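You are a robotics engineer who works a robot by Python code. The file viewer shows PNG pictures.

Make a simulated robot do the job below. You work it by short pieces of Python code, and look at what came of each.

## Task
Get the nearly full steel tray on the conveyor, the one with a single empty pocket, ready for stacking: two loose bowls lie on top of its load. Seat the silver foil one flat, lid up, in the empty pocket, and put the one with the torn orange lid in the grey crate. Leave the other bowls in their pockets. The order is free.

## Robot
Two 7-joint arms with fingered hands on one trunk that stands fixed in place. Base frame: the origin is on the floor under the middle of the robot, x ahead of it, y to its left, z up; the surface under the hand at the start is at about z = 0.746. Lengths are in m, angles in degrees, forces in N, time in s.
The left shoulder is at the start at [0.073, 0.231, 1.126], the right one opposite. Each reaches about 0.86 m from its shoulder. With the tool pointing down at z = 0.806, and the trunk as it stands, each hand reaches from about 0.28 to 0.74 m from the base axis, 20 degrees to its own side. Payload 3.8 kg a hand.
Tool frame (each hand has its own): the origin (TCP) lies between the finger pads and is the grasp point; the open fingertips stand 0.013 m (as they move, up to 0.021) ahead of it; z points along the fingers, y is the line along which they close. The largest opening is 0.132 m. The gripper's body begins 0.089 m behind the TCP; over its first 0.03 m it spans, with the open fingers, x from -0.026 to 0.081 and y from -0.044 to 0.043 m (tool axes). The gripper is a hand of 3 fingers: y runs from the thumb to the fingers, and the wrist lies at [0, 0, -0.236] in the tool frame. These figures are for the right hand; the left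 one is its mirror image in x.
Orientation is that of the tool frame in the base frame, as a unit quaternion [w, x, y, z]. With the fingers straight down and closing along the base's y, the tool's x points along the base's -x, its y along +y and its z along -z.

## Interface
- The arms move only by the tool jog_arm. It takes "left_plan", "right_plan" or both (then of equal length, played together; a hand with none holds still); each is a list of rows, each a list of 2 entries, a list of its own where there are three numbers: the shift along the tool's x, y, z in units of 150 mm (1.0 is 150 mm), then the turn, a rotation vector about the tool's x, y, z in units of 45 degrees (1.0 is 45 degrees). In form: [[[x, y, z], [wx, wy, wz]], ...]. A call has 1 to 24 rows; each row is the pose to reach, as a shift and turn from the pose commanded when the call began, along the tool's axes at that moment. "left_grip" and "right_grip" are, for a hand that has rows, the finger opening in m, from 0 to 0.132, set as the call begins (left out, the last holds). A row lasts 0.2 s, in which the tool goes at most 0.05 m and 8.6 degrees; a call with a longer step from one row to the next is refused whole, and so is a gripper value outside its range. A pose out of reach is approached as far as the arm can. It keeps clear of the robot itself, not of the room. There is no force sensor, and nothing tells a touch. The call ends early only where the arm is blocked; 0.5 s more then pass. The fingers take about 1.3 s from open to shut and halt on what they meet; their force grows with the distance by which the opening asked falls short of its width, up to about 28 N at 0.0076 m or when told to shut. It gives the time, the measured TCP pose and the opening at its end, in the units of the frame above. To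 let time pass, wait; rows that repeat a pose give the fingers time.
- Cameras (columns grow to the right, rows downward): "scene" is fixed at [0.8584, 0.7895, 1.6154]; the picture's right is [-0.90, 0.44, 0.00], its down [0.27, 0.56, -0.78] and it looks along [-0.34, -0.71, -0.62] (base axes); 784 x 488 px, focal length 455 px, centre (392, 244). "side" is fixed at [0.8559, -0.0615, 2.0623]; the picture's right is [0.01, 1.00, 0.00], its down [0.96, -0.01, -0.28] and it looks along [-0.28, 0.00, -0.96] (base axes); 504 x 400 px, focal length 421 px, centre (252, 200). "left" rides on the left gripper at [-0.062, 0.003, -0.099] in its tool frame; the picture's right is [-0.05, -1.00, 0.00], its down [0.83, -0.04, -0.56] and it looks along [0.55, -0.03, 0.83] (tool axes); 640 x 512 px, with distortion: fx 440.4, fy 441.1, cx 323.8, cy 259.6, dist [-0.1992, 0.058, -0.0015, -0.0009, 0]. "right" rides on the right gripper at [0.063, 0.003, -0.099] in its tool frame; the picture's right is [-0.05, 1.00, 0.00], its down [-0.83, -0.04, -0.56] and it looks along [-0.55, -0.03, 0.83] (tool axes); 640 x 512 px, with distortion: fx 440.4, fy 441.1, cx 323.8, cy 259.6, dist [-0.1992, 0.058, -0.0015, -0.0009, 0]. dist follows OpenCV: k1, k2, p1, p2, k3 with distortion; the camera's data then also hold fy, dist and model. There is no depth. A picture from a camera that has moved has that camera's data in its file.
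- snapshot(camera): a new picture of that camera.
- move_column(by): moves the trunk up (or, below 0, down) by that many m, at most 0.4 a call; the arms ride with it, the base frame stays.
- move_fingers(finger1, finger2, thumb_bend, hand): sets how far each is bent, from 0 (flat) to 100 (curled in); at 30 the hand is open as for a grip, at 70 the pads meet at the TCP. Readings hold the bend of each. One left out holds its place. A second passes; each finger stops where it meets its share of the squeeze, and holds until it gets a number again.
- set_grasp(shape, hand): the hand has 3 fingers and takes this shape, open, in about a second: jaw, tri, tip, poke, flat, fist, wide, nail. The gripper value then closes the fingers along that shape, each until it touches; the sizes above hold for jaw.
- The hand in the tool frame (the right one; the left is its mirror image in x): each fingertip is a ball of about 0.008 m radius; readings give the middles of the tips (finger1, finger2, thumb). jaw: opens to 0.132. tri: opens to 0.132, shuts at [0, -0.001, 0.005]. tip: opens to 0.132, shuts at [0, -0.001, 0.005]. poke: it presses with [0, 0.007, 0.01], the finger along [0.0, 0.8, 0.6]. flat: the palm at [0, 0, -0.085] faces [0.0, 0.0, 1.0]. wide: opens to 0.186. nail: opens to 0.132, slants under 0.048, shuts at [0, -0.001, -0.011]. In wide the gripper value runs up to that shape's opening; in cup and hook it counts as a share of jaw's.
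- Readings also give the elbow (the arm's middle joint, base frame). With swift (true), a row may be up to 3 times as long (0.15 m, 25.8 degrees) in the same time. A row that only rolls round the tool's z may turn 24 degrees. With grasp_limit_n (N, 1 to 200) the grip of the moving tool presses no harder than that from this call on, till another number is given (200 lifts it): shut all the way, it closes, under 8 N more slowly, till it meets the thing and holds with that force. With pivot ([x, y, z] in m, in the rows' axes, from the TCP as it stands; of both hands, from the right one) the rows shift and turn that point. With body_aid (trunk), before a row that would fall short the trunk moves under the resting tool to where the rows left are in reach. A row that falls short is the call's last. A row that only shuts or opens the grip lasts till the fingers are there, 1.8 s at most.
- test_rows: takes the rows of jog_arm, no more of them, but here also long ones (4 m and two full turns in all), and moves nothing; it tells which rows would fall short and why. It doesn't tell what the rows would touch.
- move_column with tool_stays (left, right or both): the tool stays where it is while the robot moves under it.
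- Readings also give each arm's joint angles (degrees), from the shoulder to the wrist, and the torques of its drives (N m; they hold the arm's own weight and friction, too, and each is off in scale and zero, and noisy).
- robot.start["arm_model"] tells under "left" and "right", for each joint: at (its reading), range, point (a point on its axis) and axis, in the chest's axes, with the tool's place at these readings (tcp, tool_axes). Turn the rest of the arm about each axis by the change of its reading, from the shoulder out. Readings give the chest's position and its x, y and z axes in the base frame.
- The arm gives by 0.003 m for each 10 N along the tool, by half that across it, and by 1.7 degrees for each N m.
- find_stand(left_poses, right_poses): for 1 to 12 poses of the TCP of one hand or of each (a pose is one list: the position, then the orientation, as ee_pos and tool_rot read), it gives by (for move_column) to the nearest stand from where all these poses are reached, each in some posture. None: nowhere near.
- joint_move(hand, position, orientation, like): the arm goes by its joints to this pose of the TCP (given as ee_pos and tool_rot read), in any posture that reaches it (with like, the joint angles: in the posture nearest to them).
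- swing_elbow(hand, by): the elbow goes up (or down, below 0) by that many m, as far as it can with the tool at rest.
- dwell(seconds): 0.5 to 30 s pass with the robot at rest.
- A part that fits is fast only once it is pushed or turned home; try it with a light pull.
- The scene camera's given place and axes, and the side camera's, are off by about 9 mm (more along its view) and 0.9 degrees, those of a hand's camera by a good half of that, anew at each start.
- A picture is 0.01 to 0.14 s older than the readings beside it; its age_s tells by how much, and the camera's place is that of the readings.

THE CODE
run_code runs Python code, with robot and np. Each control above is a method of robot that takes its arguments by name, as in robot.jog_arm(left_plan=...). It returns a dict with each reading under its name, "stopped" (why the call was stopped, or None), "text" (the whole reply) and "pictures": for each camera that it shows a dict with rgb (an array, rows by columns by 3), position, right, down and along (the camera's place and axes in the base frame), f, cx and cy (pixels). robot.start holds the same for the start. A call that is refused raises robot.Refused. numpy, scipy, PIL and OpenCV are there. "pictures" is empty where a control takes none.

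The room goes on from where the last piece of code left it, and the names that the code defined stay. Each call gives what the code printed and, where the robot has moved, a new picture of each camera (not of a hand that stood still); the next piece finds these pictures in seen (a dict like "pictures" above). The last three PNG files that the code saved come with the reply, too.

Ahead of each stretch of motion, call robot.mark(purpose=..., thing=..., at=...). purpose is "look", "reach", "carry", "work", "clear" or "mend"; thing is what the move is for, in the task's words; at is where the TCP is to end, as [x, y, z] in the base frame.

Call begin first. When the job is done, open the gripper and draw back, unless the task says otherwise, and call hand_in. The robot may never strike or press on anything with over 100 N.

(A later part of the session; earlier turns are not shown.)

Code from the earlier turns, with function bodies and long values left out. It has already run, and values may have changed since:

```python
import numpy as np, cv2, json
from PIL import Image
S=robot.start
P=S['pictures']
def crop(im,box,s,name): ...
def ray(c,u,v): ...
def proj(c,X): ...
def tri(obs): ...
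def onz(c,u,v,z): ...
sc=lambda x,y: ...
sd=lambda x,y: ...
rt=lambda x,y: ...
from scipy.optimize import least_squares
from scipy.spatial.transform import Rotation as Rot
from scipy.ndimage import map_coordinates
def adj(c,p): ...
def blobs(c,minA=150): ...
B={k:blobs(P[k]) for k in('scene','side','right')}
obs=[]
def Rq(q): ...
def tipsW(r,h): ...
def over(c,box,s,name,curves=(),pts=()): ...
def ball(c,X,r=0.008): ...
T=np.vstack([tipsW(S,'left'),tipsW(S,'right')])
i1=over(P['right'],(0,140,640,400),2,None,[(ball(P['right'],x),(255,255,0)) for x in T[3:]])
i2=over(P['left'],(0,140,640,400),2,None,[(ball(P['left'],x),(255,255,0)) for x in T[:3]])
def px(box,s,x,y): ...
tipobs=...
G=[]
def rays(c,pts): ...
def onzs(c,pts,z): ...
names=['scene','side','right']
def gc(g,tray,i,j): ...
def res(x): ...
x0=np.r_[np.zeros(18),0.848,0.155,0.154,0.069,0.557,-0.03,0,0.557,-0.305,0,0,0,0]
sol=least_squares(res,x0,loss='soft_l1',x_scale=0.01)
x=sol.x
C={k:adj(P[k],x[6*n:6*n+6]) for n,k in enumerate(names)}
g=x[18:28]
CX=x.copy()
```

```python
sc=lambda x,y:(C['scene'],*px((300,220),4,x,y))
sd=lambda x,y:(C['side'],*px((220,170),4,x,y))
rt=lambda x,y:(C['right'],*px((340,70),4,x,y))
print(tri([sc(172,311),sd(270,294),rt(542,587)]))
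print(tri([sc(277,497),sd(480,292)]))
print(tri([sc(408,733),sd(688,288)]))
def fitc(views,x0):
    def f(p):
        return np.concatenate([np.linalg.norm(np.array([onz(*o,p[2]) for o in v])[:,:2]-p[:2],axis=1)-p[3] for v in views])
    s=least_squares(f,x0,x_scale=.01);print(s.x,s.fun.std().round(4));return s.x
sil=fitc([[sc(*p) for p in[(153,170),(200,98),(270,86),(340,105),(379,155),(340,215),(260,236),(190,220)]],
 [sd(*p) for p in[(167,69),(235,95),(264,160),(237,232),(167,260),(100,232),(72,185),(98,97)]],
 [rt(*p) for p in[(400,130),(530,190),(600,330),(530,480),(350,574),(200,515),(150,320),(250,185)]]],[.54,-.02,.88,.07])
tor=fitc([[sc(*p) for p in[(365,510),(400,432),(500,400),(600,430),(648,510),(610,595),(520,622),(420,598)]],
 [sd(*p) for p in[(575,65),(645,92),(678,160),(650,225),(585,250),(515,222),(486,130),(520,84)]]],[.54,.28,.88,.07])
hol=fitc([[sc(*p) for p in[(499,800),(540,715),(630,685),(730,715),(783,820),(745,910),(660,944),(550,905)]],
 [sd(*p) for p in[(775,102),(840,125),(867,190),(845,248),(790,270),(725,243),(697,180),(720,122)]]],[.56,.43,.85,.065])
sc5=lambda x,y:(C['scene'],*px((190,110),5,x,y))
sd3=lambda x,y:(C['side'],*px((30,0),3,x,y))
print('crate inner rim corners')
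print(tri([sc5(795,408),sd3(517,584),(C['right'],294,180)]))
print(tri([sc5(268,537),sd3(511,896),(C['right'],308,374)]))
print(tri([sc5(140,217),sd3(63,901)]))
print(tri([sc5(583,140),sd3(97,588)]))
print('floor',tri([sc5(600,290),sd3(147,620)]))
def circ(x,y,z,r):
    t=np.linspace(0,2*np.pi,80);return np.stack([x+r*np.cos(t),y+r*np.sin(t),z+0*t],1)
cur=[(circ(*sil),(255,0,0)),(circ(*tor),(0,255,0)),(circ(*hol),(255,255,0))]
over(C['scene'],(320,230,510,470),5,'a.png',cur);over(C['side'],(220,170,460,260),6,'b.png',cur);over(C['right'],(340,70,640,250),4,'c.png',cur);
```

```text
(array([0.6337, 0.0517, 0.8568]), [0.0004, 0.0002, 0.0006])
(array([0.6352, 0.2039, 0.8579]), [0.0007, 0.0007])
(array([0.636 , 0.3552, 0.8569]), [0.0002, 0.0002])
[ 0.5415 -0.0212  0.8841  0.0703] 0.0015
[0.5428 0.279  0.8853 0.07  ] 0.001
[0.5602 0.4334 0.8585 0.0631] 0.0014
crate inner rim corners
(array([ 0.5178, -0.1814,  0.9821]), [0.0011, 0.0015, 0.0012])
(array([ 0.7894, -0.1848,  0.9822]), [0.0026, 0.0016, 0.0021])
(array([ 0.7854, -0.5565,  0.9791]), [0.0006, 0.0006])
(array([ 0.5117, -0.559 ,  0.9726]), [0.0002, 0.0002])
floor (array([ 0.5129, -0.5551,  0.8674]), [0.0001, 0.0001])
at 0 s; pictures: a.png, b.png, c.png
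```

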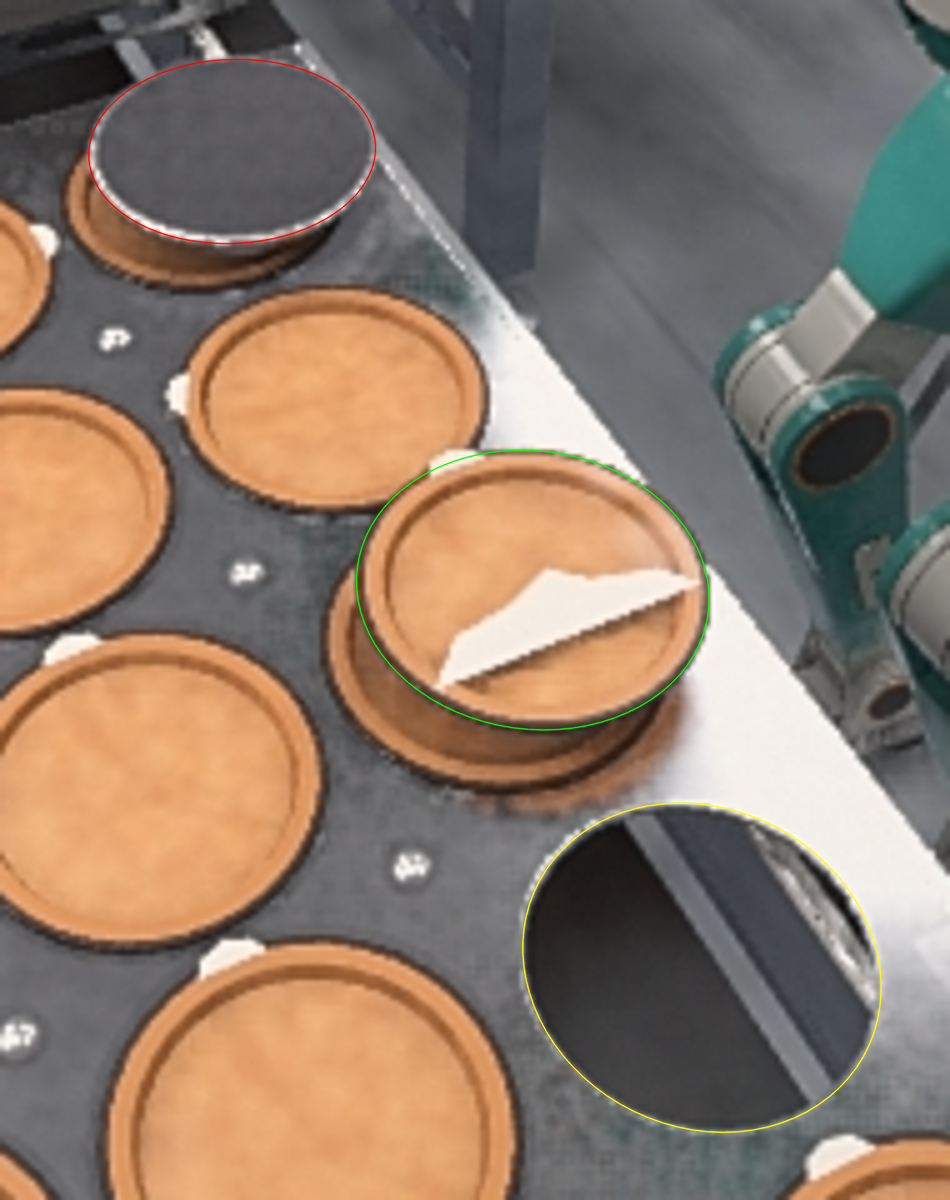

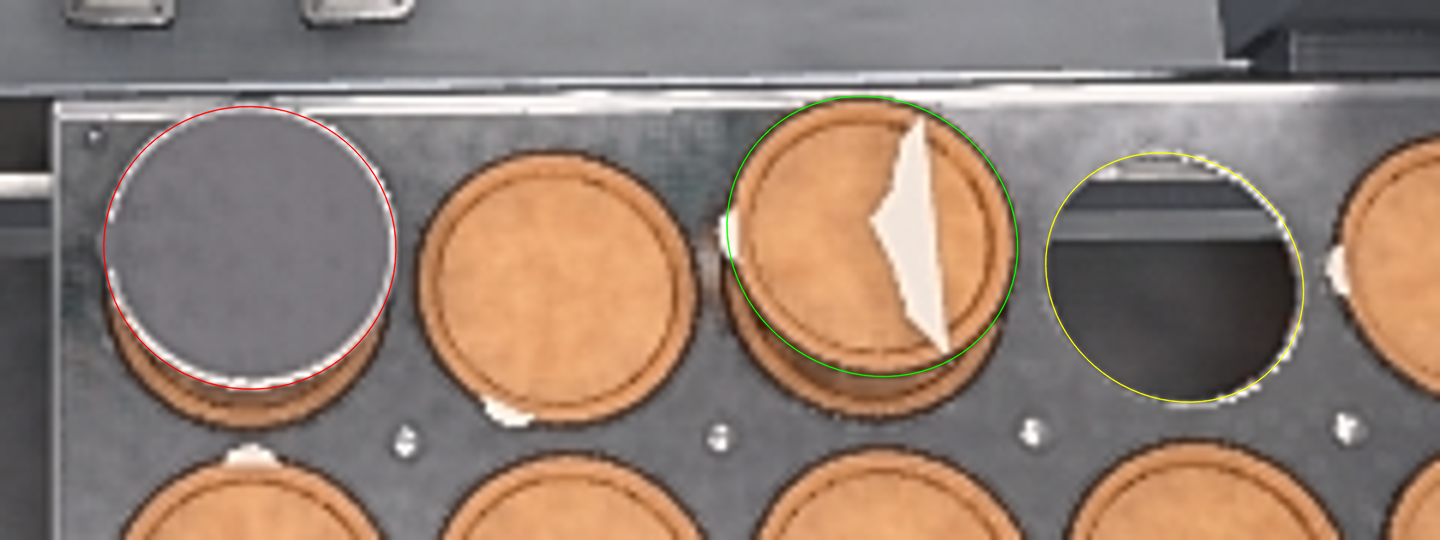

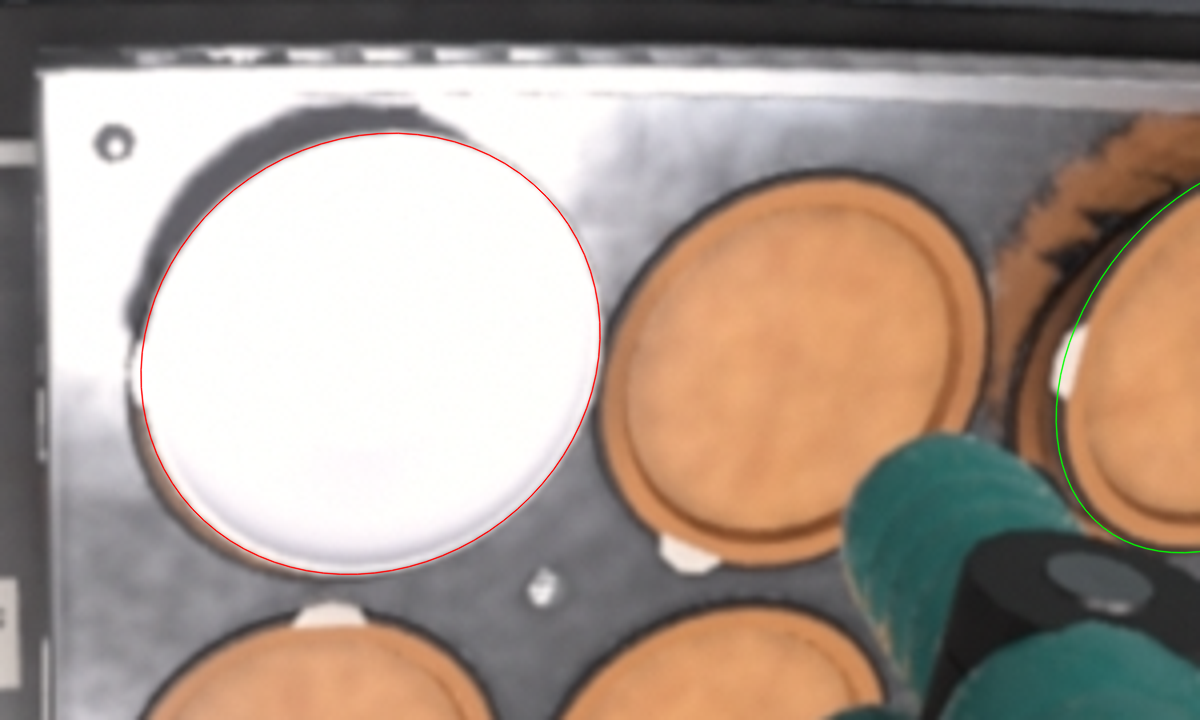

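```python
D=np.diag([-1.,1,-1])
def Rd(yaw,tilt=None):
    R=Rot.from_euler('z',yaw,degrees=True).as_matrix()@D
    if tilt is not None: R=Rot.from_rotvec(np.radians(tilt)).as_matrix()@R
    return R
def quat(R):
    q=Rot.from_matrix(R).as_quat();return [float(q[3]),float(q[0]),float(q[1]),float(q[2])]
def pose(p,R): return [float(a) for a in p]+quat(R)
for nm,h,p in[('sil','left',(.5415,-.021,.885)),('hole','left',(.56,.432,.87)),('torn','left',(.543,.279,.885)),('torn','right',(.543,.279,.885)),('crate','left',(.61,-.275,.9)),('crate hi','left',(.61,-.275,1.04)),('crate','right',(.63,-.3,.9))]:
    for yaw in(0,90):
        try: r=robot.find_stand(**{h+'_poses':[pose(p,Rd(yaw))]});print(nm,h,yaw,r['text'])
        except Exception as e: print(nm,h,yaw,e)
```

```text
sil left 0 by: -0.1
sil left 90 by: -0.1
hole left 0 by: -0.1
hole left 90 by: -0.1
torn left 0 by: 0.0
torn left 90 by: 0.0
torn right 0 by: None
torn right 90 by: None
crate left 0 by: None
crate left 90 by: None
crate hi left 0 by: None
crate hi left 90 by: None
crate right 0 by: -0.1
crate right 90 by: -0.1
at 0 s; pictures: scene, side
```

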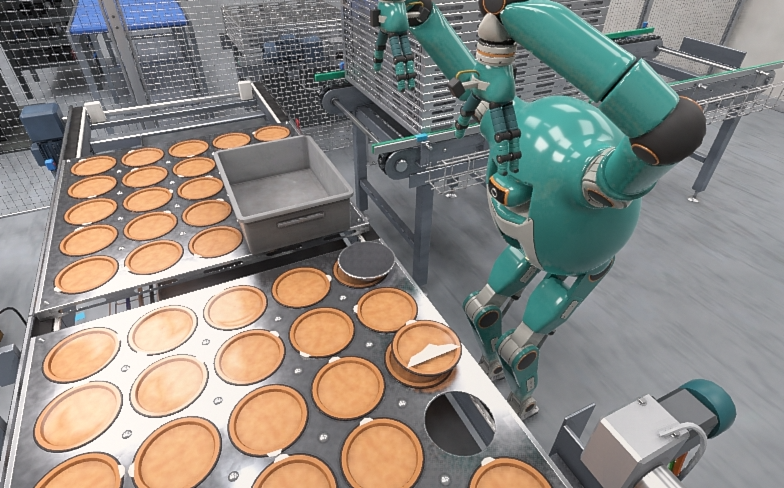

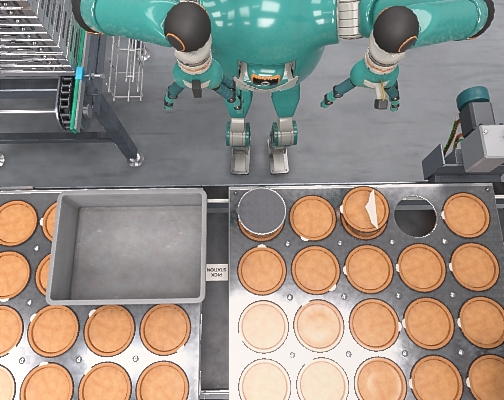

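```python
AM=S['arm_model']
def chest(r): return np.array(r['chest position']),np.array(r['chest axes']).T
def fk(h,q,ch,full=False):
    m=AM[h];R=np.eye(3);t=np.zeros(3);pts=[]
    for i in range(7):
        a=np.array(m['axis'][i]);a=a/np.linalg.norm(a);p=np.array(m['point'][i])
        pts.append(R@p+t)
        Ri=Rot.from_rotvec(a*np.radians(q[i]-m['at'][i])).as_matrix()
        t=t+R@(p-Ri@p);R=R@Ri
    p=R@np.array(m['tcp'])+t;Rt=R@np.array(m['tool_axes']).T
    if full: return [ch[0]+ch[1]@a for a in pts]
    return ch[0]+ch[1]@p,ch[1]@Rt
ch0=chest(S)
for h in AM:
    print(fk(h,S[h+'_joint angles'],ch0));print(np.array(fk(h,S[h+'_joint angles'],ch0,True)))
def rows_to(p0,R0,poses):
    return [[list(map(float,R0.T@(np.array(p)-p0)/0.15)),list(map(float,np.degrees(Rot.from_matrix(R0.T@R).as_rotvec())/45))] for p,R in poses]
def cur(r,h): return np.array(r[h+'_ee_pos']),Rq(r[h+'_tool_rot'])
for nm,h,p in[('sil','left',(.5415,-.021,.885)),('hole','left',(.56,.432,.87)),('torn','left',(.543,.279,.885)),('torn','right',(.543,.279,.885)),('crate','left',(.61,-.275,.9))]:
    r=robot.test_rows(**{h+'_plan':rows_to(*cur(S,h),[(p,Rd(0))])});print(nm,h,r['text'])
for y in np.arange(0.1,0.3,0.03):
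    print('right',y,robot.find_stand(right_poses=[pose((.543,y,.885),Rd(0))])['text'])
for y in np.arange(-0.1,-0.3,-0.03):
    print('left',y,robot.find_stand(left_poses=[pose((.60,y,.9),Rd(0))])['text'])
```

```text
(array([0.3982, 0.1876, 1.2427]), array([[-1.    ,  0.0002, -0.0007],
       [ 0.0001,  1.    ,  0.0014],
       [ 0.0007,  0.0014, -1.    ]]))
[[0.0523 0.1731 1.095 ]
 [0.0744 0.2305 1.1263]
 [0.1235 0.2896 1.1851]
 [0.2511 0.404  1.3348]
 [0.3084 0.3469 1.3932]
 [0.3983 0.1873 1.4791]
 [0.3983 0.1874 1.4241]]
(array([ 0.4151, -0.148 ,  1.2765]), array([[-0.9999,  0.0005,  0.001 ],
       [ 0.0006,  1.    ,  0.0005],
       [-0.001 ,  0.0005, -0.9999]]))
[[ 0.0522 -0.1747  1.095 ]
 [ 0.0725 -0.2319  1.1278]
 [ 0.1234 -0.2762  1.1972]
 [ 0.2537 -0.3535  1.367 ]
 [ 0.3138 -0.3007  1.4265]
 [ 0.4149 -0.1481  1.5128]
 [ 0.4149 -0.148   1.4578]]
sil left every row is in reach
left fingertips at the last pose, as now bent (base frame): [[0.553, 0.053, 0.881], [0.529, 0.053, 0.881], [0.541, -0.096, 0.882]]
hole left every row is in reach
left fingertips at the last pose, as now bent (base frame): [[0.572, 0.506, 0.865], [0.548, 0.506, 0.865], [0.56, 0.357, 0.866]]
torn left every row is in reach
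left fingertips at the last pose, as now bent (base frame): [[0.555, 0.353, 0.88], [0.531, 0.353, 0.88], [0.543, 0.204, 0.882]]
torn right right hand would fall short: row 1 (row 1: the arm is stretched; short by 0.106 m and 0.0 degrees; no clear posture reaches the last pose from here; it does with the tool turned by [21.0, -21.0, 0.0] degrees about the base axes; with body_aid the robot looks for a place from which the rows are in reach)
right fingertips at the last pose, as now bent (base frame): [[0.53, 0.353, 0.879], [0.554, 0.353, 0.879], [0.543, 0.204, 0.88]]
crate left left hand would fall short: row 1 (row 1: the arm is stretched; short by 0.158 m and 0.0 degrees; no clear posture reaches the last pose from here; with body_aid the robot looks for a place from which the rows are in reach)
left fingertips at the last pose, as now bent (base frame): [[0.621, -0.201, 0.896], [0.597, -0.201, 0.896], [0.609, -0.35, 0.898]]
right 0.1 by: -0.1
right 0.13 by: -0.1
right 0.16 by: None
right 0.19 by: None
right 0.22 by: None
right 0.25 by: None
right 0.28 by: None
left -0.1 by: None
left -0.13 by: None
left -0.16 by: None
left -0.19 by: None
left -0.22 by: None
left -0.25 by: None
left -0.28 by: None
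at 0 s; pictures: scene, side
```

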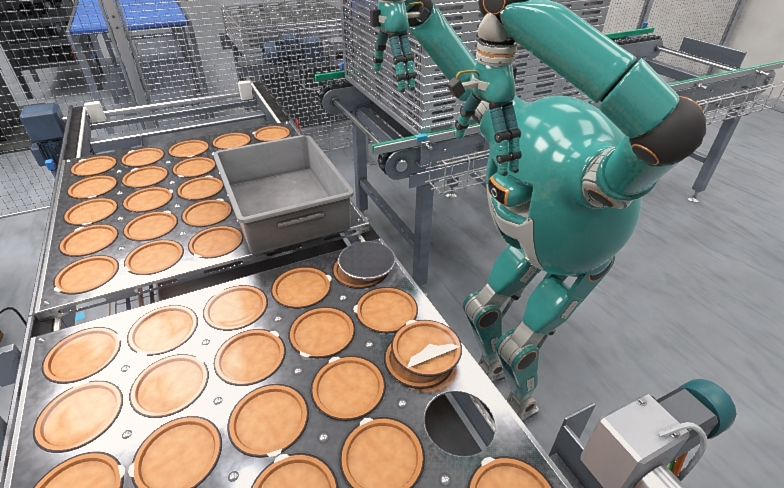

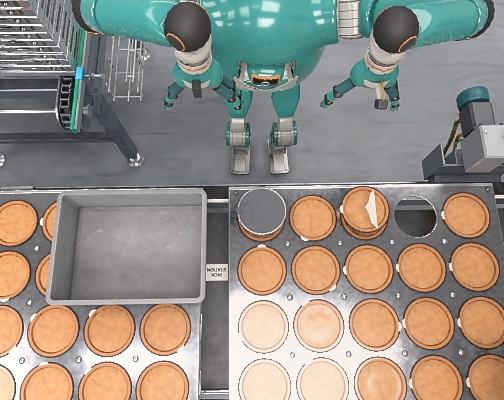

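```python
C['left']=P['left']
pL,RL=cur(S,'left')
def tt(o):
    X,e=tri(o);print(RL.T@(X-pL),e)
s6=lambda x,y:(C['scene'],*px((360,50),6,x,y)); d6=lambda x,y:(C['side'],*px((150,70),6,x,y)); l2=lambda x,y:(C['left'],*px((0,140),2,x,y-520))
tt([s6(588,458),d6(1072,194),l2(1240,790)])
tt([s6(618,376),d6(1126,153),l2(1275,965)])
tt([s6(840,657),d6(1480,215),l2(18,652)])
tt([s6(830,528),d6(1475,170)])
def Rlean(az,th):
    # tool leans toward azimuth az (fingers point that way), closing axis horizontal
    return Rot.from_euler('z',az,degrees=True).as_matrix()@Rot.from_euler('y',-th,degrees=True).as_matrix()@D
print(Rlean(47,30))
for th in(18,22,25,28,31,34):
    ps=[((.543,.279,.884),Rlean(47,th))]
    print(th,robot.find_stand(right_poses=[pose(*ps[0])])['text'],robot.test_rows(right_plan=rows_to(*cur(S,'right'),ps))['text'])
```

```text
[-0.0077 -0.0725 -0.0173] [0.0018, 0.0007, 0.0021]
[-0.0089 -0.0588 -0.0478] [0.0012, 0.0004, 0.0015]
[-0.0196  0.0717 -0.018 ] [0.0008, 0.0003, 0.0006]
[-0.02    0.0594 -0.0498] [0.0004, 0.0004]
[[-0.5906 -0.7314  0.341 ]
 [-0.6334  0.682   0.3657]
 [-0.5     0.     -0.866 ]]
18 by: None every row is in reach
right fingertips at the last pose, as now bent (base frame): [[0.482, 0.323, 0.875], [0.497, 0.339, 0.882], [0.598, 0.229, 0.88]]
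22 by: None every row is in reach
right fingertips at the last pose, as now bent (base frame): [[0.482, 0.323, 0.874], [0.497, 0.339, 0.883], [0.598, 0.229, 0.88]]
25 by: None every row is in reach
right fingertips at the last pose, as now bent (base frame): [[0.482, 0.323, 0.874], [0.497, 0.339, 0.884], [0.599, 0.23, 0.88]]
28 by: -0.1 right hand would fall short: row 1 (row 1: the arm would meet the other arm; short by 0.201 m and 19.0 degrees; another posture of the arm reaches the last pose; with body_aid the robot looks for a place from which the rows are in reach)
right fingertips at the last pose, as now bent (base frame): [[0.483, 0.324, 0.873], [0.497, 0.339, 0.885], [0.599, 0.23, 0.88]]
31 by: -0.1 right hand would fall short: row 1 (row 1: the arm would meet the other arm; short by 0.211 m and 20.0 degrees; another posture of the arm reaches the last pose; with body_aid the robot looks for a place from which the rows are in reach)
right fingertips at the last pose, as now bent (base frame): [[0.483, 0.324, 0.873], [0.497, 0.339, 0.885], [0.599, 0.23, 0.88]]
34 by: -0.1 right hand would fall short: row 1 (row 1: the arm would meet the other arm; short by 0.213 m and 20.0 degrees; another posture of the arm reaches the last pose; with body_aid the robot looks for a place from which the rows are in reach)
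right fingertips at the last pose, as now bent (base frame): [[0.483, 0.325, 0.872], [0.497, 0.339, 0.886], [0.599, 0.23, 0.88]]
at 0 s; pictures: scene, side
```

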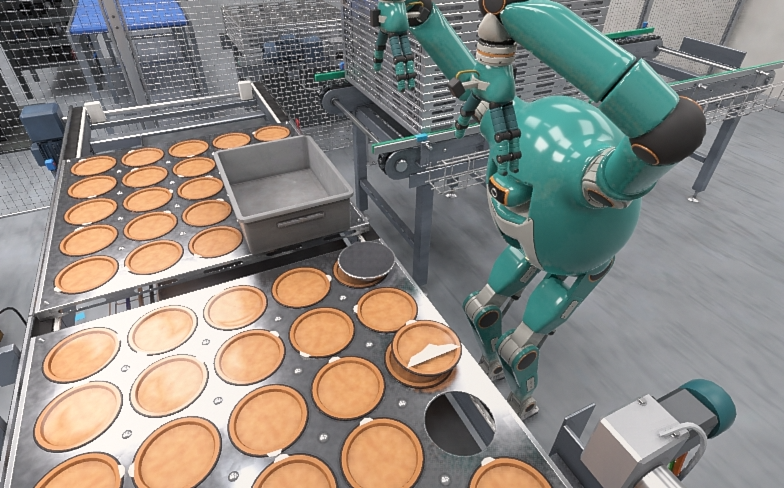

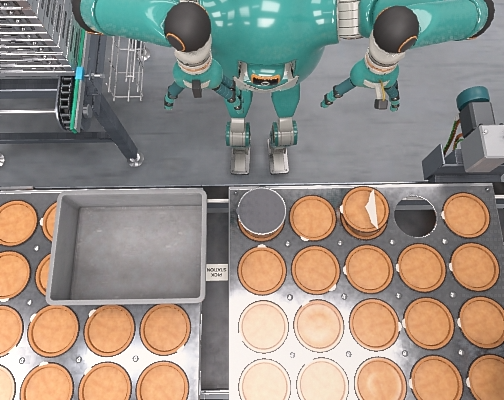

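```python
from scipy.spatial.transform import Slerp
from scipy.special import comb
def path(ctrl,R0,R1,n,rot_end=1.0,rot_start=0.0):
    ctrl=np.array(ctrl,float);m=len(ctrl)-1;u=np.linspace(0,1,600)
    Bz=sum(comb(m,i)*(u**i*(1-u)**(m-i))[:,None]*ctrl[i] for i in range(m+1))
    L=np.r_[0,np.cumsum(np.linalg.norm(np.diff(Bz,axis=0),axis=1))];L/=L[-1]
    t=(np.arange(n)+.5)/n;v=np.minimum(1,np.minimum(t/0.22+.1,(1-t)/0.3+.1));s=np.cumsum(v)/v.sum()
    sl=Slerp([0,1],Rot.from_matrix([R0,R1]))
    return [(np.array([np.interp(a,L,Bz[:,k]) for k in range(3)]),sl(float(np.clip((a-rot_start)/(rot_end-rot_start),0,1))).as_matrix()) for a in s]
def steps(p0,R0,ps):
    a=[(p0,R0)]+list(ps)
    return max(np.linalg.norm(a[i+1][0]-a[i][0]) for i in range(len(ps))),max(np.degrees(Rot.from_matrix(a[i][1].T@a[i+1][1]).magnitude()) for i in range(len(ps)))
cmd={h:cur(S,h) for h in('left','right')}
def go(left=None,right=None,test=False,**kw):
    global last
    a={}
    for h,ps in(('left',left),('right',right)):
        if ps is not None: a[h+'_plan']=rows_to(*cmd[h],ps);print(h,'max step',np.round(steps(*cmd[h],ps),3))
    if test: r=robot.test_rows(**a);print(r['text']);return r
    r=robot.jog_arm(**a,**kw);last=r
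    for h,ps in(('left',left),('right',right)):
        if ps is not None:
            cmd[h]=(np.array(ps[-1][0]),ps[-1][1]) if r['stopped'] is None else cur(r,h)
            p,R=cur(r,h);print(h,'pos',p,'err',p-ps[-1][0],'rot err',np.degrees(Rot.from_matrix(R@ps[-1][1].T).as_rotvec()).round(2),'width',r[h+'_gripper_width'],'bend',r[h+'_bend'],'\n tips',r[h+'_fingertips'],'\n q',r[h+'_joint angles'],'tau',r[h+'_joint torques'])
    print('t',r['t'],'stopped',r['stopped']);return r
RS=Rd(45);pre=np.array([.5415,-.021,.955])
p0,R0=cmd['left']
ps1=path([p0,p0+[.05,-.06,-.08],pre+[0,0,.11],pre],R0,RS,12,rot_end=.9)
go(left=ps1,test=True)
go(left=ps1+[(np.array(p),RS) for p in[(.5415,-.021,.885),(.5415,-.021,.96),(.55,.13,.97),(.555,.28,.97),(.56,.432,.94),(.56,.432,.868),(.56,.432,.95),(.45,.5,1.05)]],test=True);
```

```text
left max step [0.041 5.259]
every row is in reach
left fingertips at the last pose, as now bent (base frame): [[0.497, 0.04, 0.951], [0.48, 0.023, 0.951], [0.594, -0.074, 0.952]]
left max step [0.163 5.259]
every row is in reach
left fingertips at the last pose, as now bent (base frame): [[0.406, 0.561, 1.045], [0.389, 0.544, 1.045], [0.503, 0.447, 1.046]]
at 0 s; pictures: scene, side
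```

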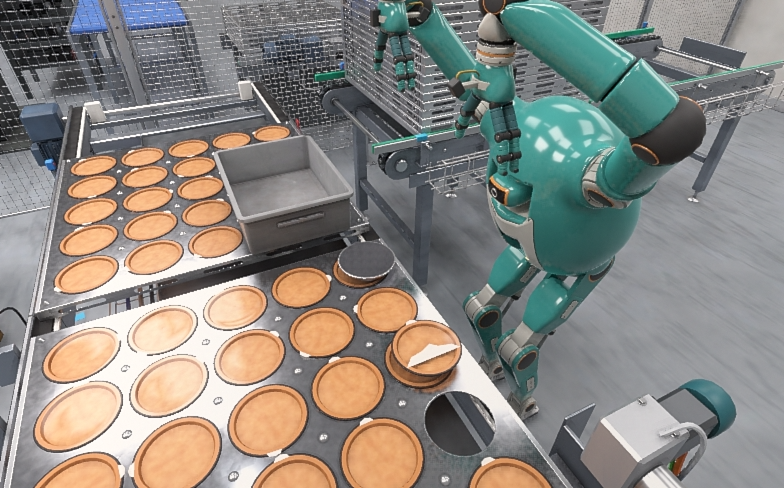

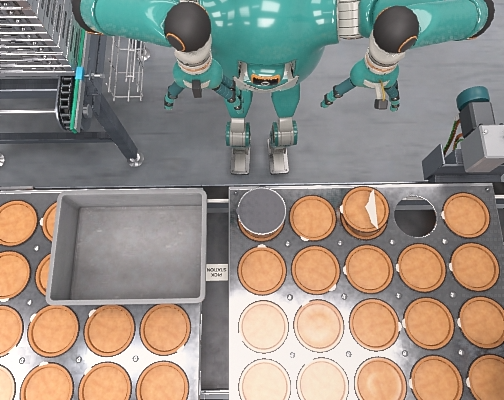

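```python
robot.mark(purpose="reach",thing="silver foil bowl",at=[.5415,-.021,.885])
r=robot.set_grasp(shape='wide',hand='left');print(r['left_gripper_width'],r['left_bend'],r['left_fingertips'])
r=go(left=ps1,left_grip=0.17)
```

```text
0.1836 [4.0, 4.0, 0.0] [[-0.0116, 0.1007, -0.0111], [0.0116, 0.0995, -0.0113], [0.0, -0.1022, -0.0151]]
left max step [0.041 5.259]
left pos [ 0.5407 -0.0227  0.9553] err [-0.0008 -0.0017  0.0003] rot err [-0.21 -0.09 -0.08] width 0.171 bend [11.0, 11.0, 0.0] 
 tips [[-0.0123, 0.0941, -0.007], [0.0116, 0.094, -0.0074], [0.0006, -0.094, -0.0094]] 
 q [135.9, 33.2, -101.5, 73.3, -60.0, 77.8, 16.7] tau [16.57, 5.46, 5.31, -2.31, -0.06, -0.09, 0.06]
t 3.7 stopped None
at 4 s; pictures: scene, left, side
```

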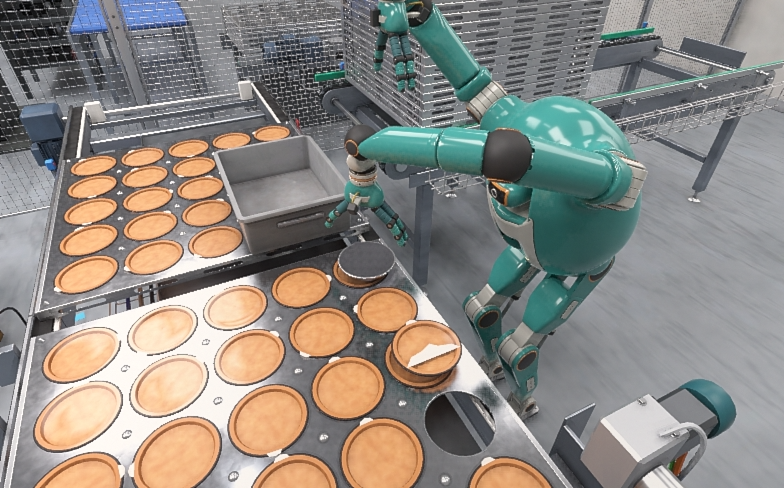

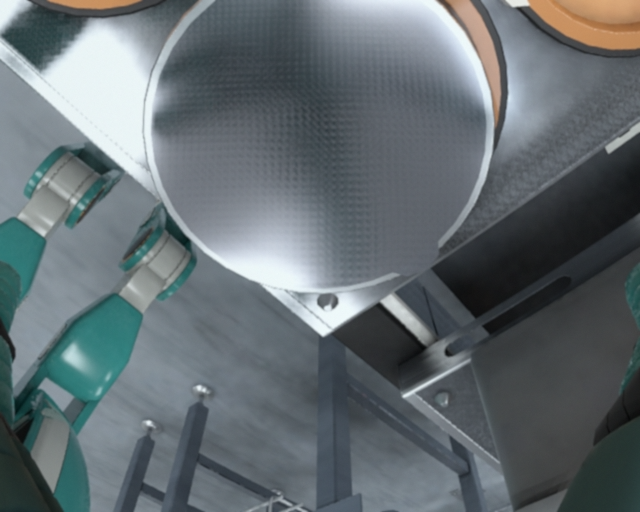

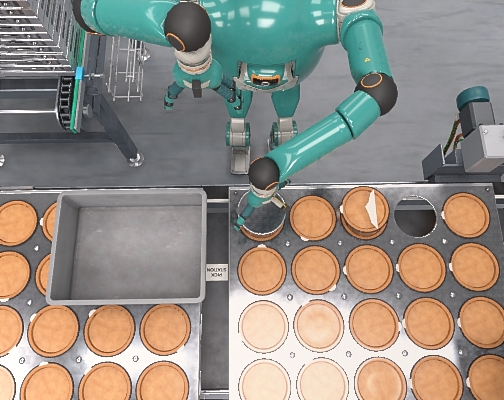

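```python
r1=last;V1=dict(seen)
def cams(V):
    o={k:adj(V[k],CX[6*n:6*n+6]) for n,k in enumerate(names[:2])}
    return o
C1=cams(V1);C1['left']=V1['left']
T1=tipsW(r1,'left')
cu=[(circ(*sil),(255,0,0)),(circ(*gc(g,0,0,0),g[0],g[3]),(0,255,0)),(circ(*gc(g,0,0,1),g[0],g[3]),(0,255,0)),(circ(*gc(g,0,1,0),g[0],g[3]),(0,255,0))]
over(C1['scene'],(310,170,430,300),8,'a.png',cu+[(ball(C1['scene'],x),(255,255,0)) for x in T1])
over(C1['side'],(220,160,310,250),10,'b.png',cu+[(ball(C1['side'],x),(255,255,0)) for x in T1])
over(C1['left'],(0,0,640,400),2,'c.png',cu+[(ball(C1['left'],x),(255,255,0)) for x in T1]);
```

```text
at 4 s; pictures: a.png, b.png, c.png
```

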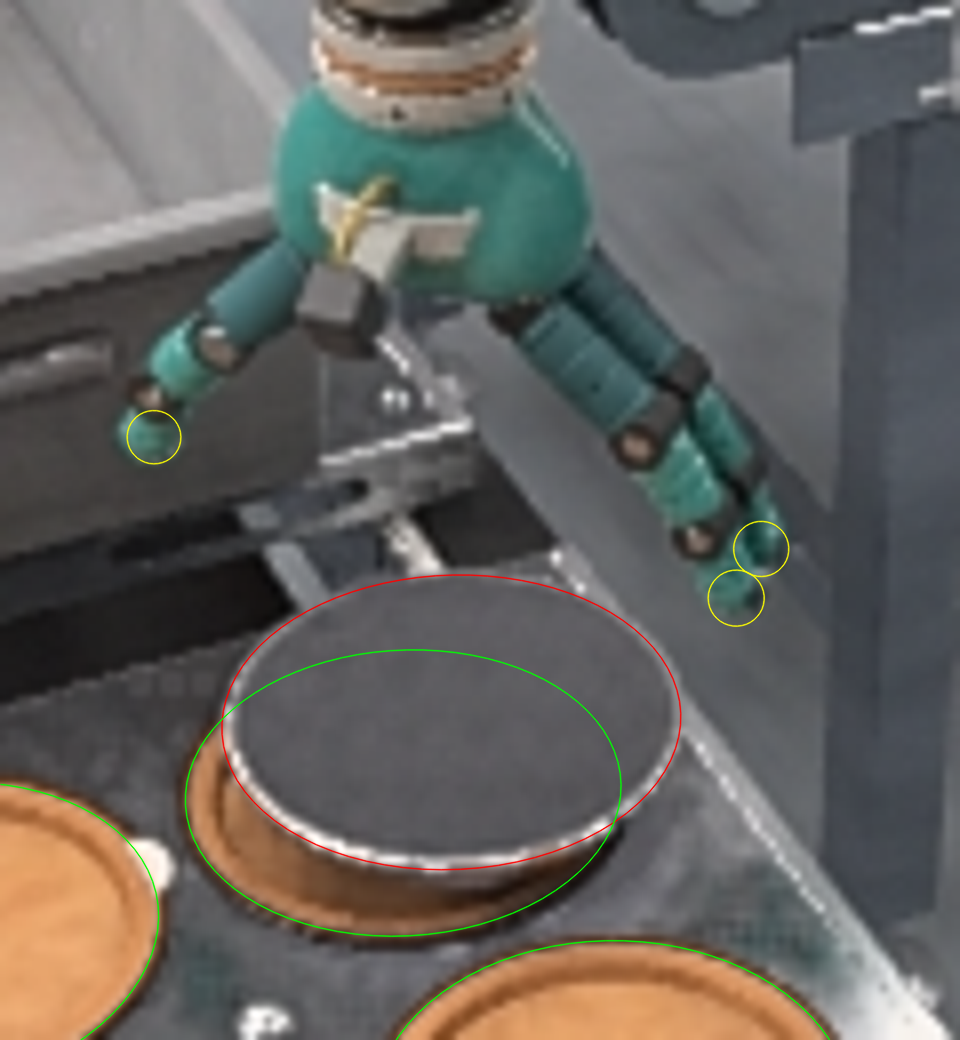

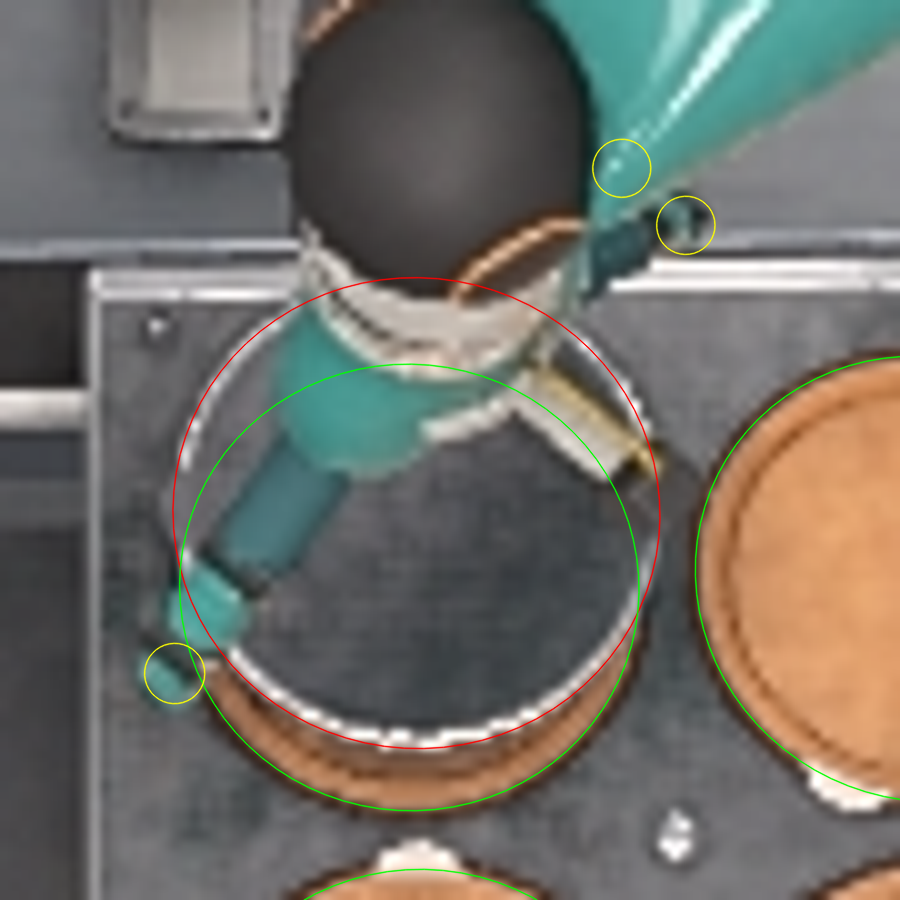

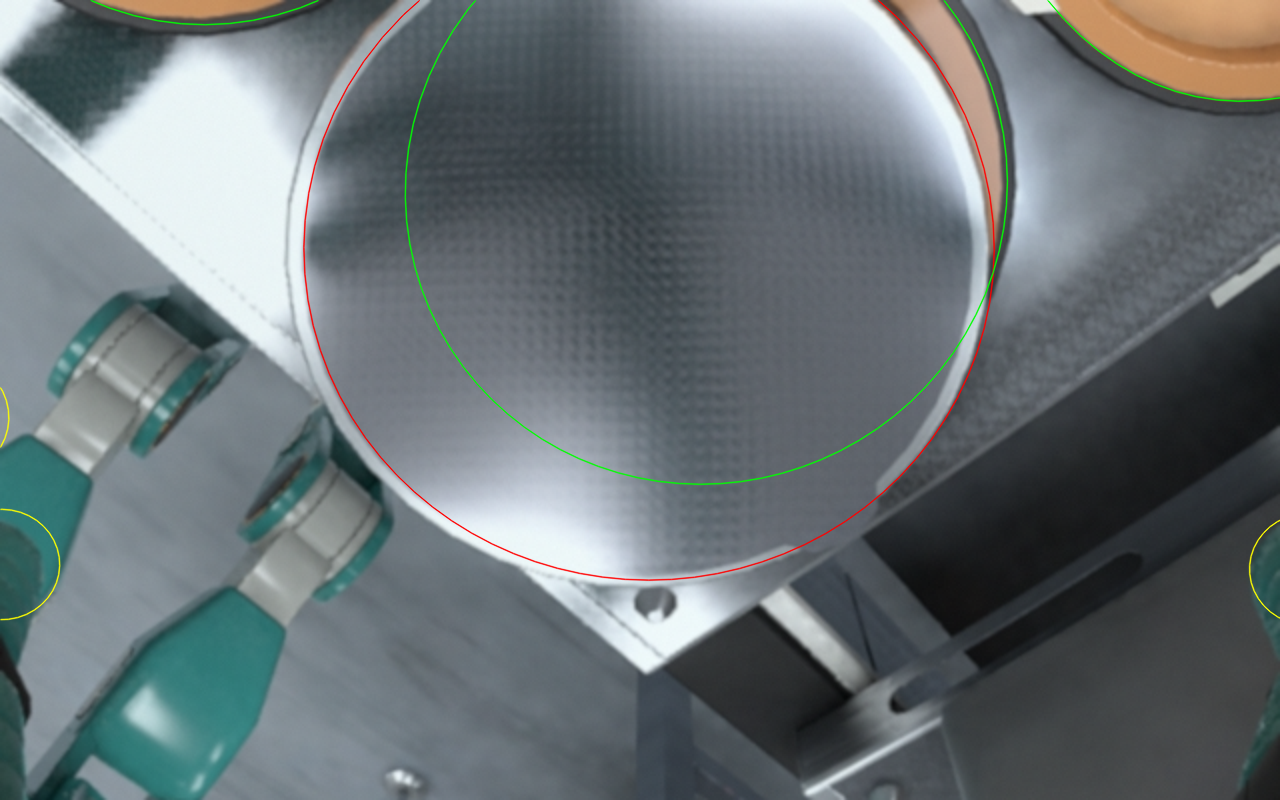

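```python
def tcirc(p,t):
    n=np.array([p[4],p[5],1.]);n/=np.linalg.norm(n);a=np.cross([0,1,0],n);a/=np.linalg.norm(a);b=np.cross(n,a)
    return p[:3]+p[3]*(np.cos(t)[:,None]*a+np.sin(t)[:,None]*b)
TT=np.linspace(0,2*np.pi,720)
def cdist(c,p,pts):
    q=proj(c,tcirc(p,TT));cen=q.mean(0);out=[]
    for u in pts:
        k=np.argmin(np.linalg.norm(q-u,axis=1));k=min(max(k,1),718);t=q[k+1]-q[k-1];n=np.array([t[1],-t[0]]);n/=np.linalg.norm(n)
        if n@(q[k]-cen)<0:n=-n
        out.append(n@(u-q[k]))
    return np.array(out)
L2=lambda pts:np.array([px((0,0),2,*p) for p in pts])
rimL=L2([(398,2),(340,70),(300,160),(287,250),(302,350),(345,432),(440,530),(540,574),(640,586),(740,572),(935,440),(975,360),(990,260),(975,150),(935,60),(882,2)])
lidA=L2([(945,2),(978,60),(998,130),(1001,190)]);lidB=L2([(1060,12),(1120,65),(1180,91),(1240,98),(1278,95)]);lidC=L2([(95,2),(150,19),(200,23),(260,18),(305,3)])
S8=np.array([px((310,170),8,*p) for p in[(222,730),(250,655),(330,598),(450,573),(580,595),(660,655),(682,715),(650,800),(560,855),(440,869),(330,850),(250,795)]])
D6=np.array([px((220,170),6,*p) for p in[(250,105),(350,142),(396,245),(355,345),(250,389),(150,350),(107,280),(150,142)]])
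R4=np.array([px((340,70),4,*p) for p in[(400,130),(530,190),(600,330),(530,480),(350,574),(200,515),(150,320),(250,185)]])
ltips=[(T[0],px((0,140),2,108,105)),(T[1],px((0,140),2,148,245)),(T[2],px((0,140),2,1158,230))]
def hadj(c,R,p): return adj(c,np.r_[R@p[:3],R@p[3:6]])
R1=Rq(r1['left_tool_rot'])
def f(x):
    p=x[:6];cl=hadj(V1['left'],R1,x[6:]);c0=hadj(P['left'],RL,x[6:])
    r=[cdist(cl,p,rimL)/1.0,cdist(C['scene'],p,S8)/.5,cdist(C['side'],p,D6)/.5,cdist(C['right'],p,R4)/1.0]
    for pts,ij in((lidA,(0,0)),(lidB,(1,0)),(lidC,(0,1))): r.append(cdist(cl,np.r_[gc(g,0,*ij),g[0],g[3],0,0],pts)/2.5)
    for X,u in ltips: r.append((proj(c0,X)[0]-u)/3)
    r+= [x[6:9]/.004,x[9:]/.006]
    return np.concatenate(r)
s=least_squares(f,np.r_[sil,0,0,np.zeros(6)],x_scale=.01,diff_step=None)
print(s.x,s.fun.std());print(np.sqrt(np.diag(np.linalg.inv(s.jac.T@s.jac))));LX=s.x[6:];SIL=s.x[:6]
C1['left']=hadj(V1['left'],R1,LX)
p1=np.array(r1['left_ee_pos'])
for u in[(697,541),(638,446),(150,398),(218,346)]:
    o,d=ray(C1['scene'],*px((310,170),8,*u));ot=R1.T@(o-p1);dt=R1.T@d;xx=-0.02 if u[0]>400 else -0.008
    print(ot+dt*(xx-ot[0])/dt[0])
```

```text
[ 0.5412 -0.0206  0.8847  0.0706  0.0075  0.0107  0.0005 -0.0002  0.0024  0.0053  0.     -0.    ] 0.7589774798904428
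[0.0003 0.0003 0.0005 0.0002 0.0086 0.0082 0.0008 0.0009 0.0005 0.0047 0.0043 0.0027]
[-0.02    0.0846 -0.0305]
[-0.02    0.0669 -0.0591]
[-0.008  -0.0894 -0.0304]
[-0.008  -0.0658 -0.0543]
at 4 s; pictures: none, as the robot has not moved
```

```python
off={'left':np.array(last['left_ee_pos'])-cmd['left'][0]}
tg=np.array([SIL[0],SIL[1],0.8805])-off['left']*[.7,.7,0]
r=go(left=path([cmd['left'][0],tg],RS,RS,5))
r=go(left=[(tg,RS)],left_grip=0.0,grasp_limit_n=12)
```

```text
left max step [0.019 0.   ]
left pos [ 0.5403 -0.0193  0.8821] err [-0.0015  0.0001  0.0016] rot err [-0.21 -0.09 -0.08] width 0.171 bend [11.0, 11.0, 0.0] 
 tips [[-0.0123, 0.0941, -0.007], [0.0116, 0.094, -0.0074], [0.0006, -0.094, -0.0094]] 
 q [130.6, 31.6, -105.3, 75.9, -63.7, 69.8, 18.5] tau [16.77, 4.37, 6.04, -2.45, -0.01, 0.06, 0.0]
t 5.1 stopped None
left max step [0. 0.]
left pos [ 0.5393 -0.0198  0.882 ] err [-0.0025 -0.0004  0.0015] rot err [-0.21 -0.09  0.03] width 0.1319 bend [30.0, 30.0, 30.0] 
 tips [[-0.0121, 0.0736, 0.0044], [0.0121, 0.0737, 0.0053], [-0.0005, -0.0793, 0.0017]] 
 q [130.6, 31.7, -105.2, 76.0, -63.7, 69.8, 18.6] tau [16.04, 4.19, 4.96, -1.85, 0.05, -0.19, -0.03]
t 7.2 stopped None
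at 7 s; pictures: scene, left, side
```

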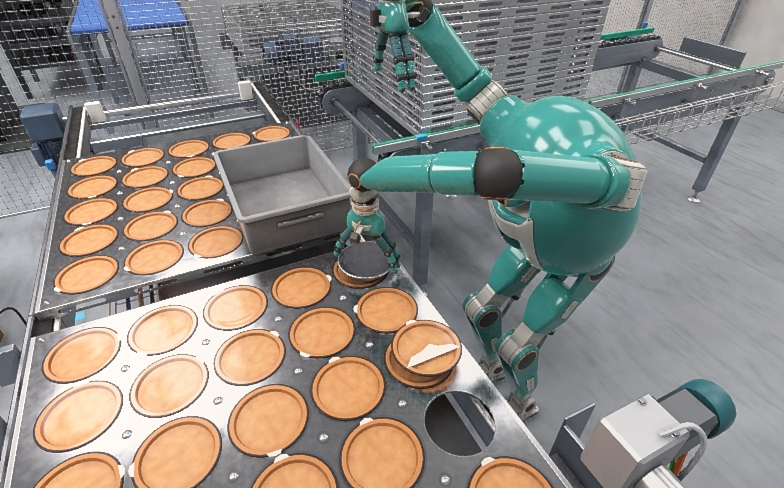

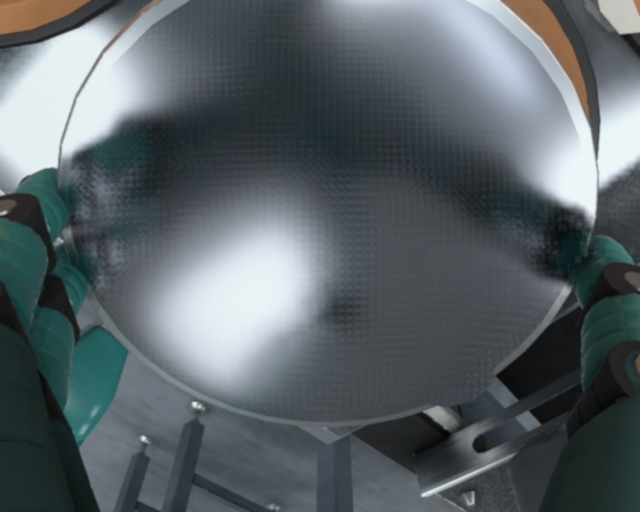

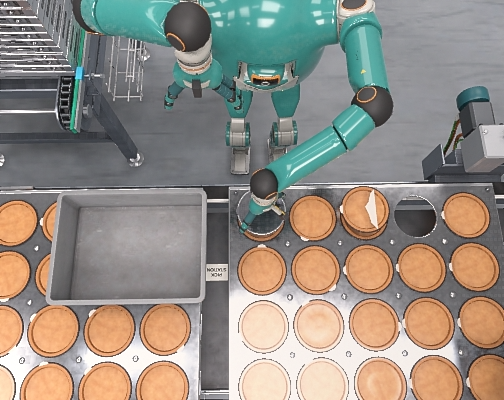

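```python
r2=last;V2=dict(seen);R2=Rq(r2['left_tool_rot']);p2=np.array(r2['left_ee_pos'])
C2=cams(V2);C2['left']=hadj(V2['left'],R2,LX);T2=tipsW(r2,'left');print(T2)
cu=[(tcirc(SIL,TT),(255,0,0))]
over(C2['scene'],(320,200,420,300),9,'a.png',[(ball(C2['scene'],x),(255,255,0)) for x in T2])
over(C2['left'],(0,0,640,512),2,'c.png',cu+[(ball(C2['left'],x),(255,255,0)) for x in T2]);
```

```text
[[ 0.4958  0.0408  0.8773]
 [ 0.4786  0.0237  0.8764]
 [ 0.5958 -0.0755  0.8806]]
at 7 s; pictures: a.png, c.png
```

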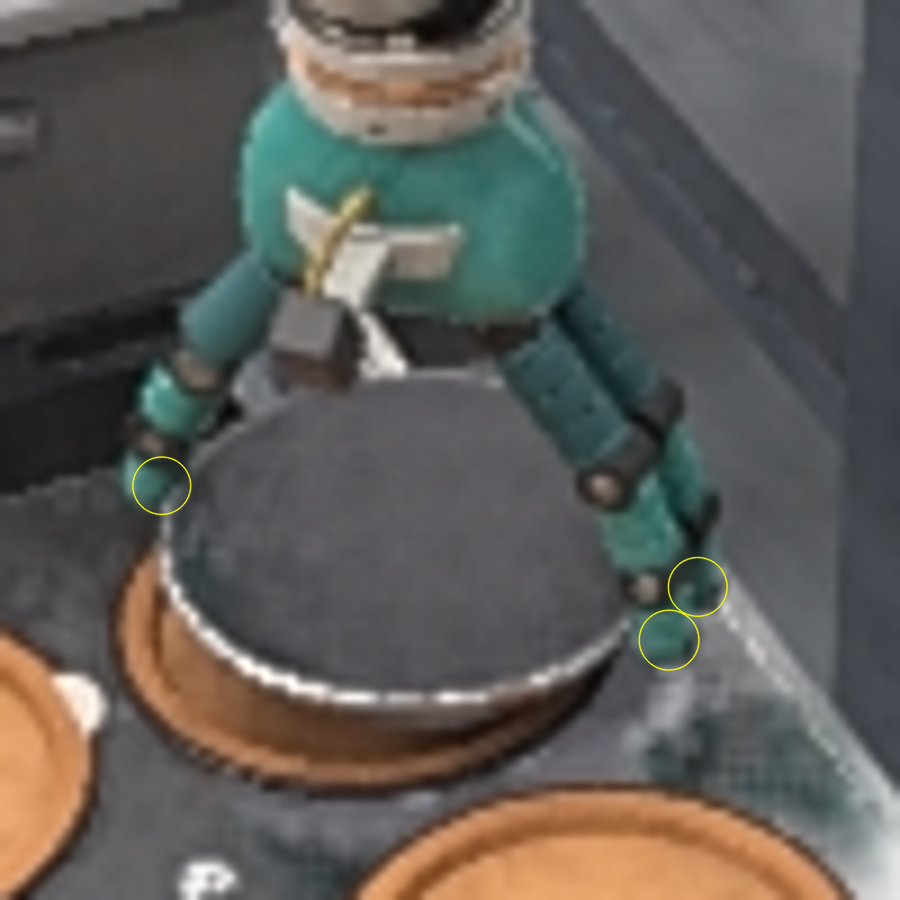

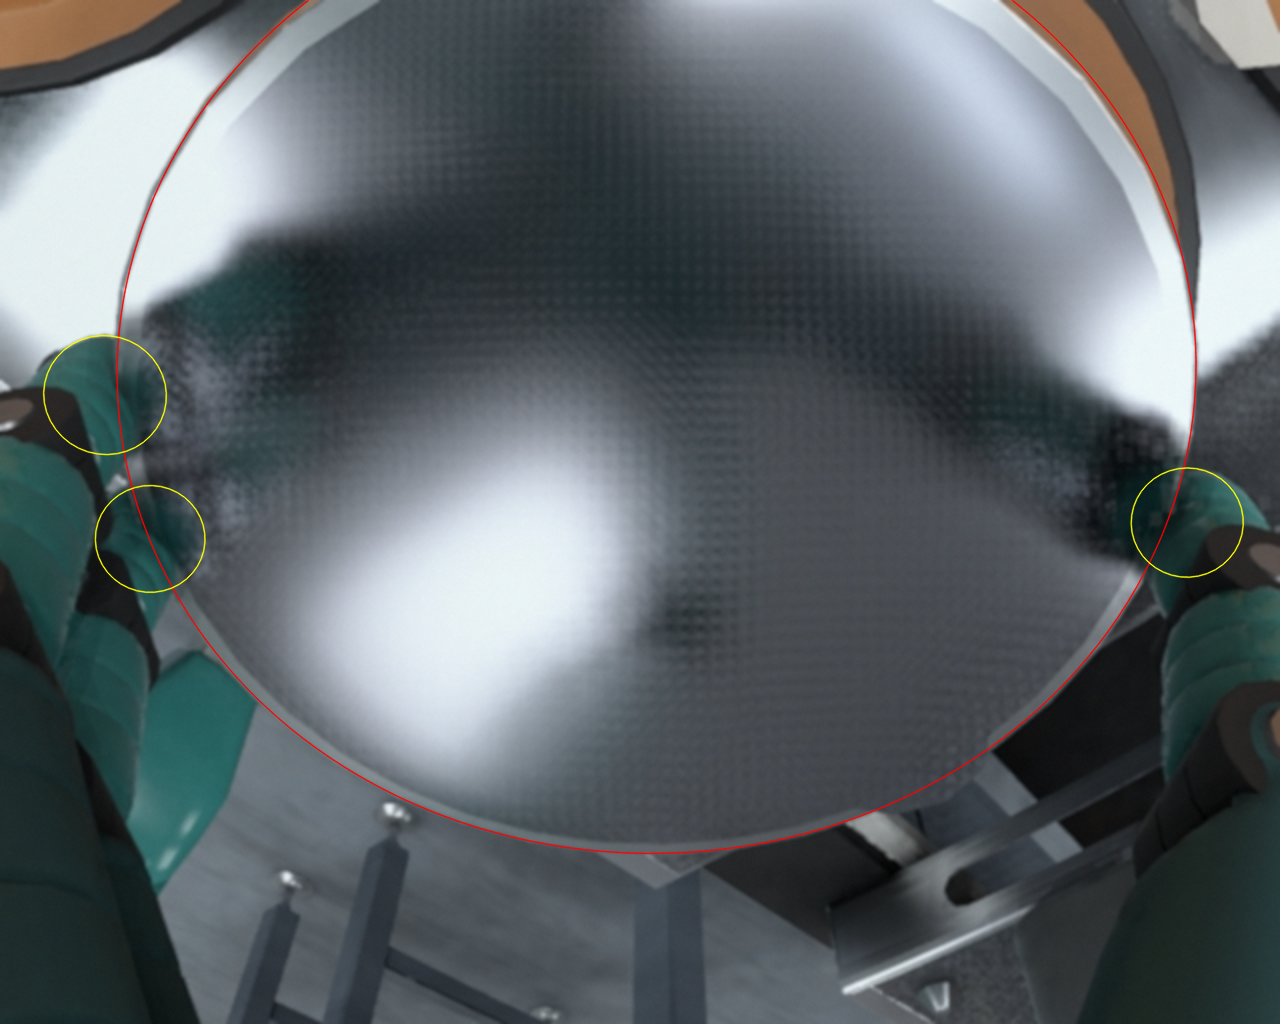

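```python
bowl_t=R2.T@(SIL[:3]-p2);print(bowl_t)
robot.mark(purpose="carry",thing="silver foil bowl",at=[.559,.433,.869])
p0=cmd['left'][0]
r=go(left=path([p0,p0+[0,0,.045],p0+[0.001,.02,.062]],RS,RS,5))
r3=r
```

```text
[-0.0008 -0.0019 -0.0027]
left max step [0.017 0.   ]
left pos [0.5432 0.0011 0.9452] err [0.0004 0.0005 0.0027] rot err [-0.06 -0.15  0.03] width 0.109 bend [38.0, 38.0, 37.0] 
 tips [[-0.0116, 0.0615, 0.0057], [0.0123, 0.0613, 0.006], [-0.0001, -0.0605, 0.0042]] 
 q [134.9, 36.6, -102.7, 76.9, -61.1, 75.9, 16.1] tau [16.6, 4.26, 5.76, -2.35, 0.06, 0.05, 0.06]
t 8.7 stopped None
at 9 s; pictures: scene, left, side
```

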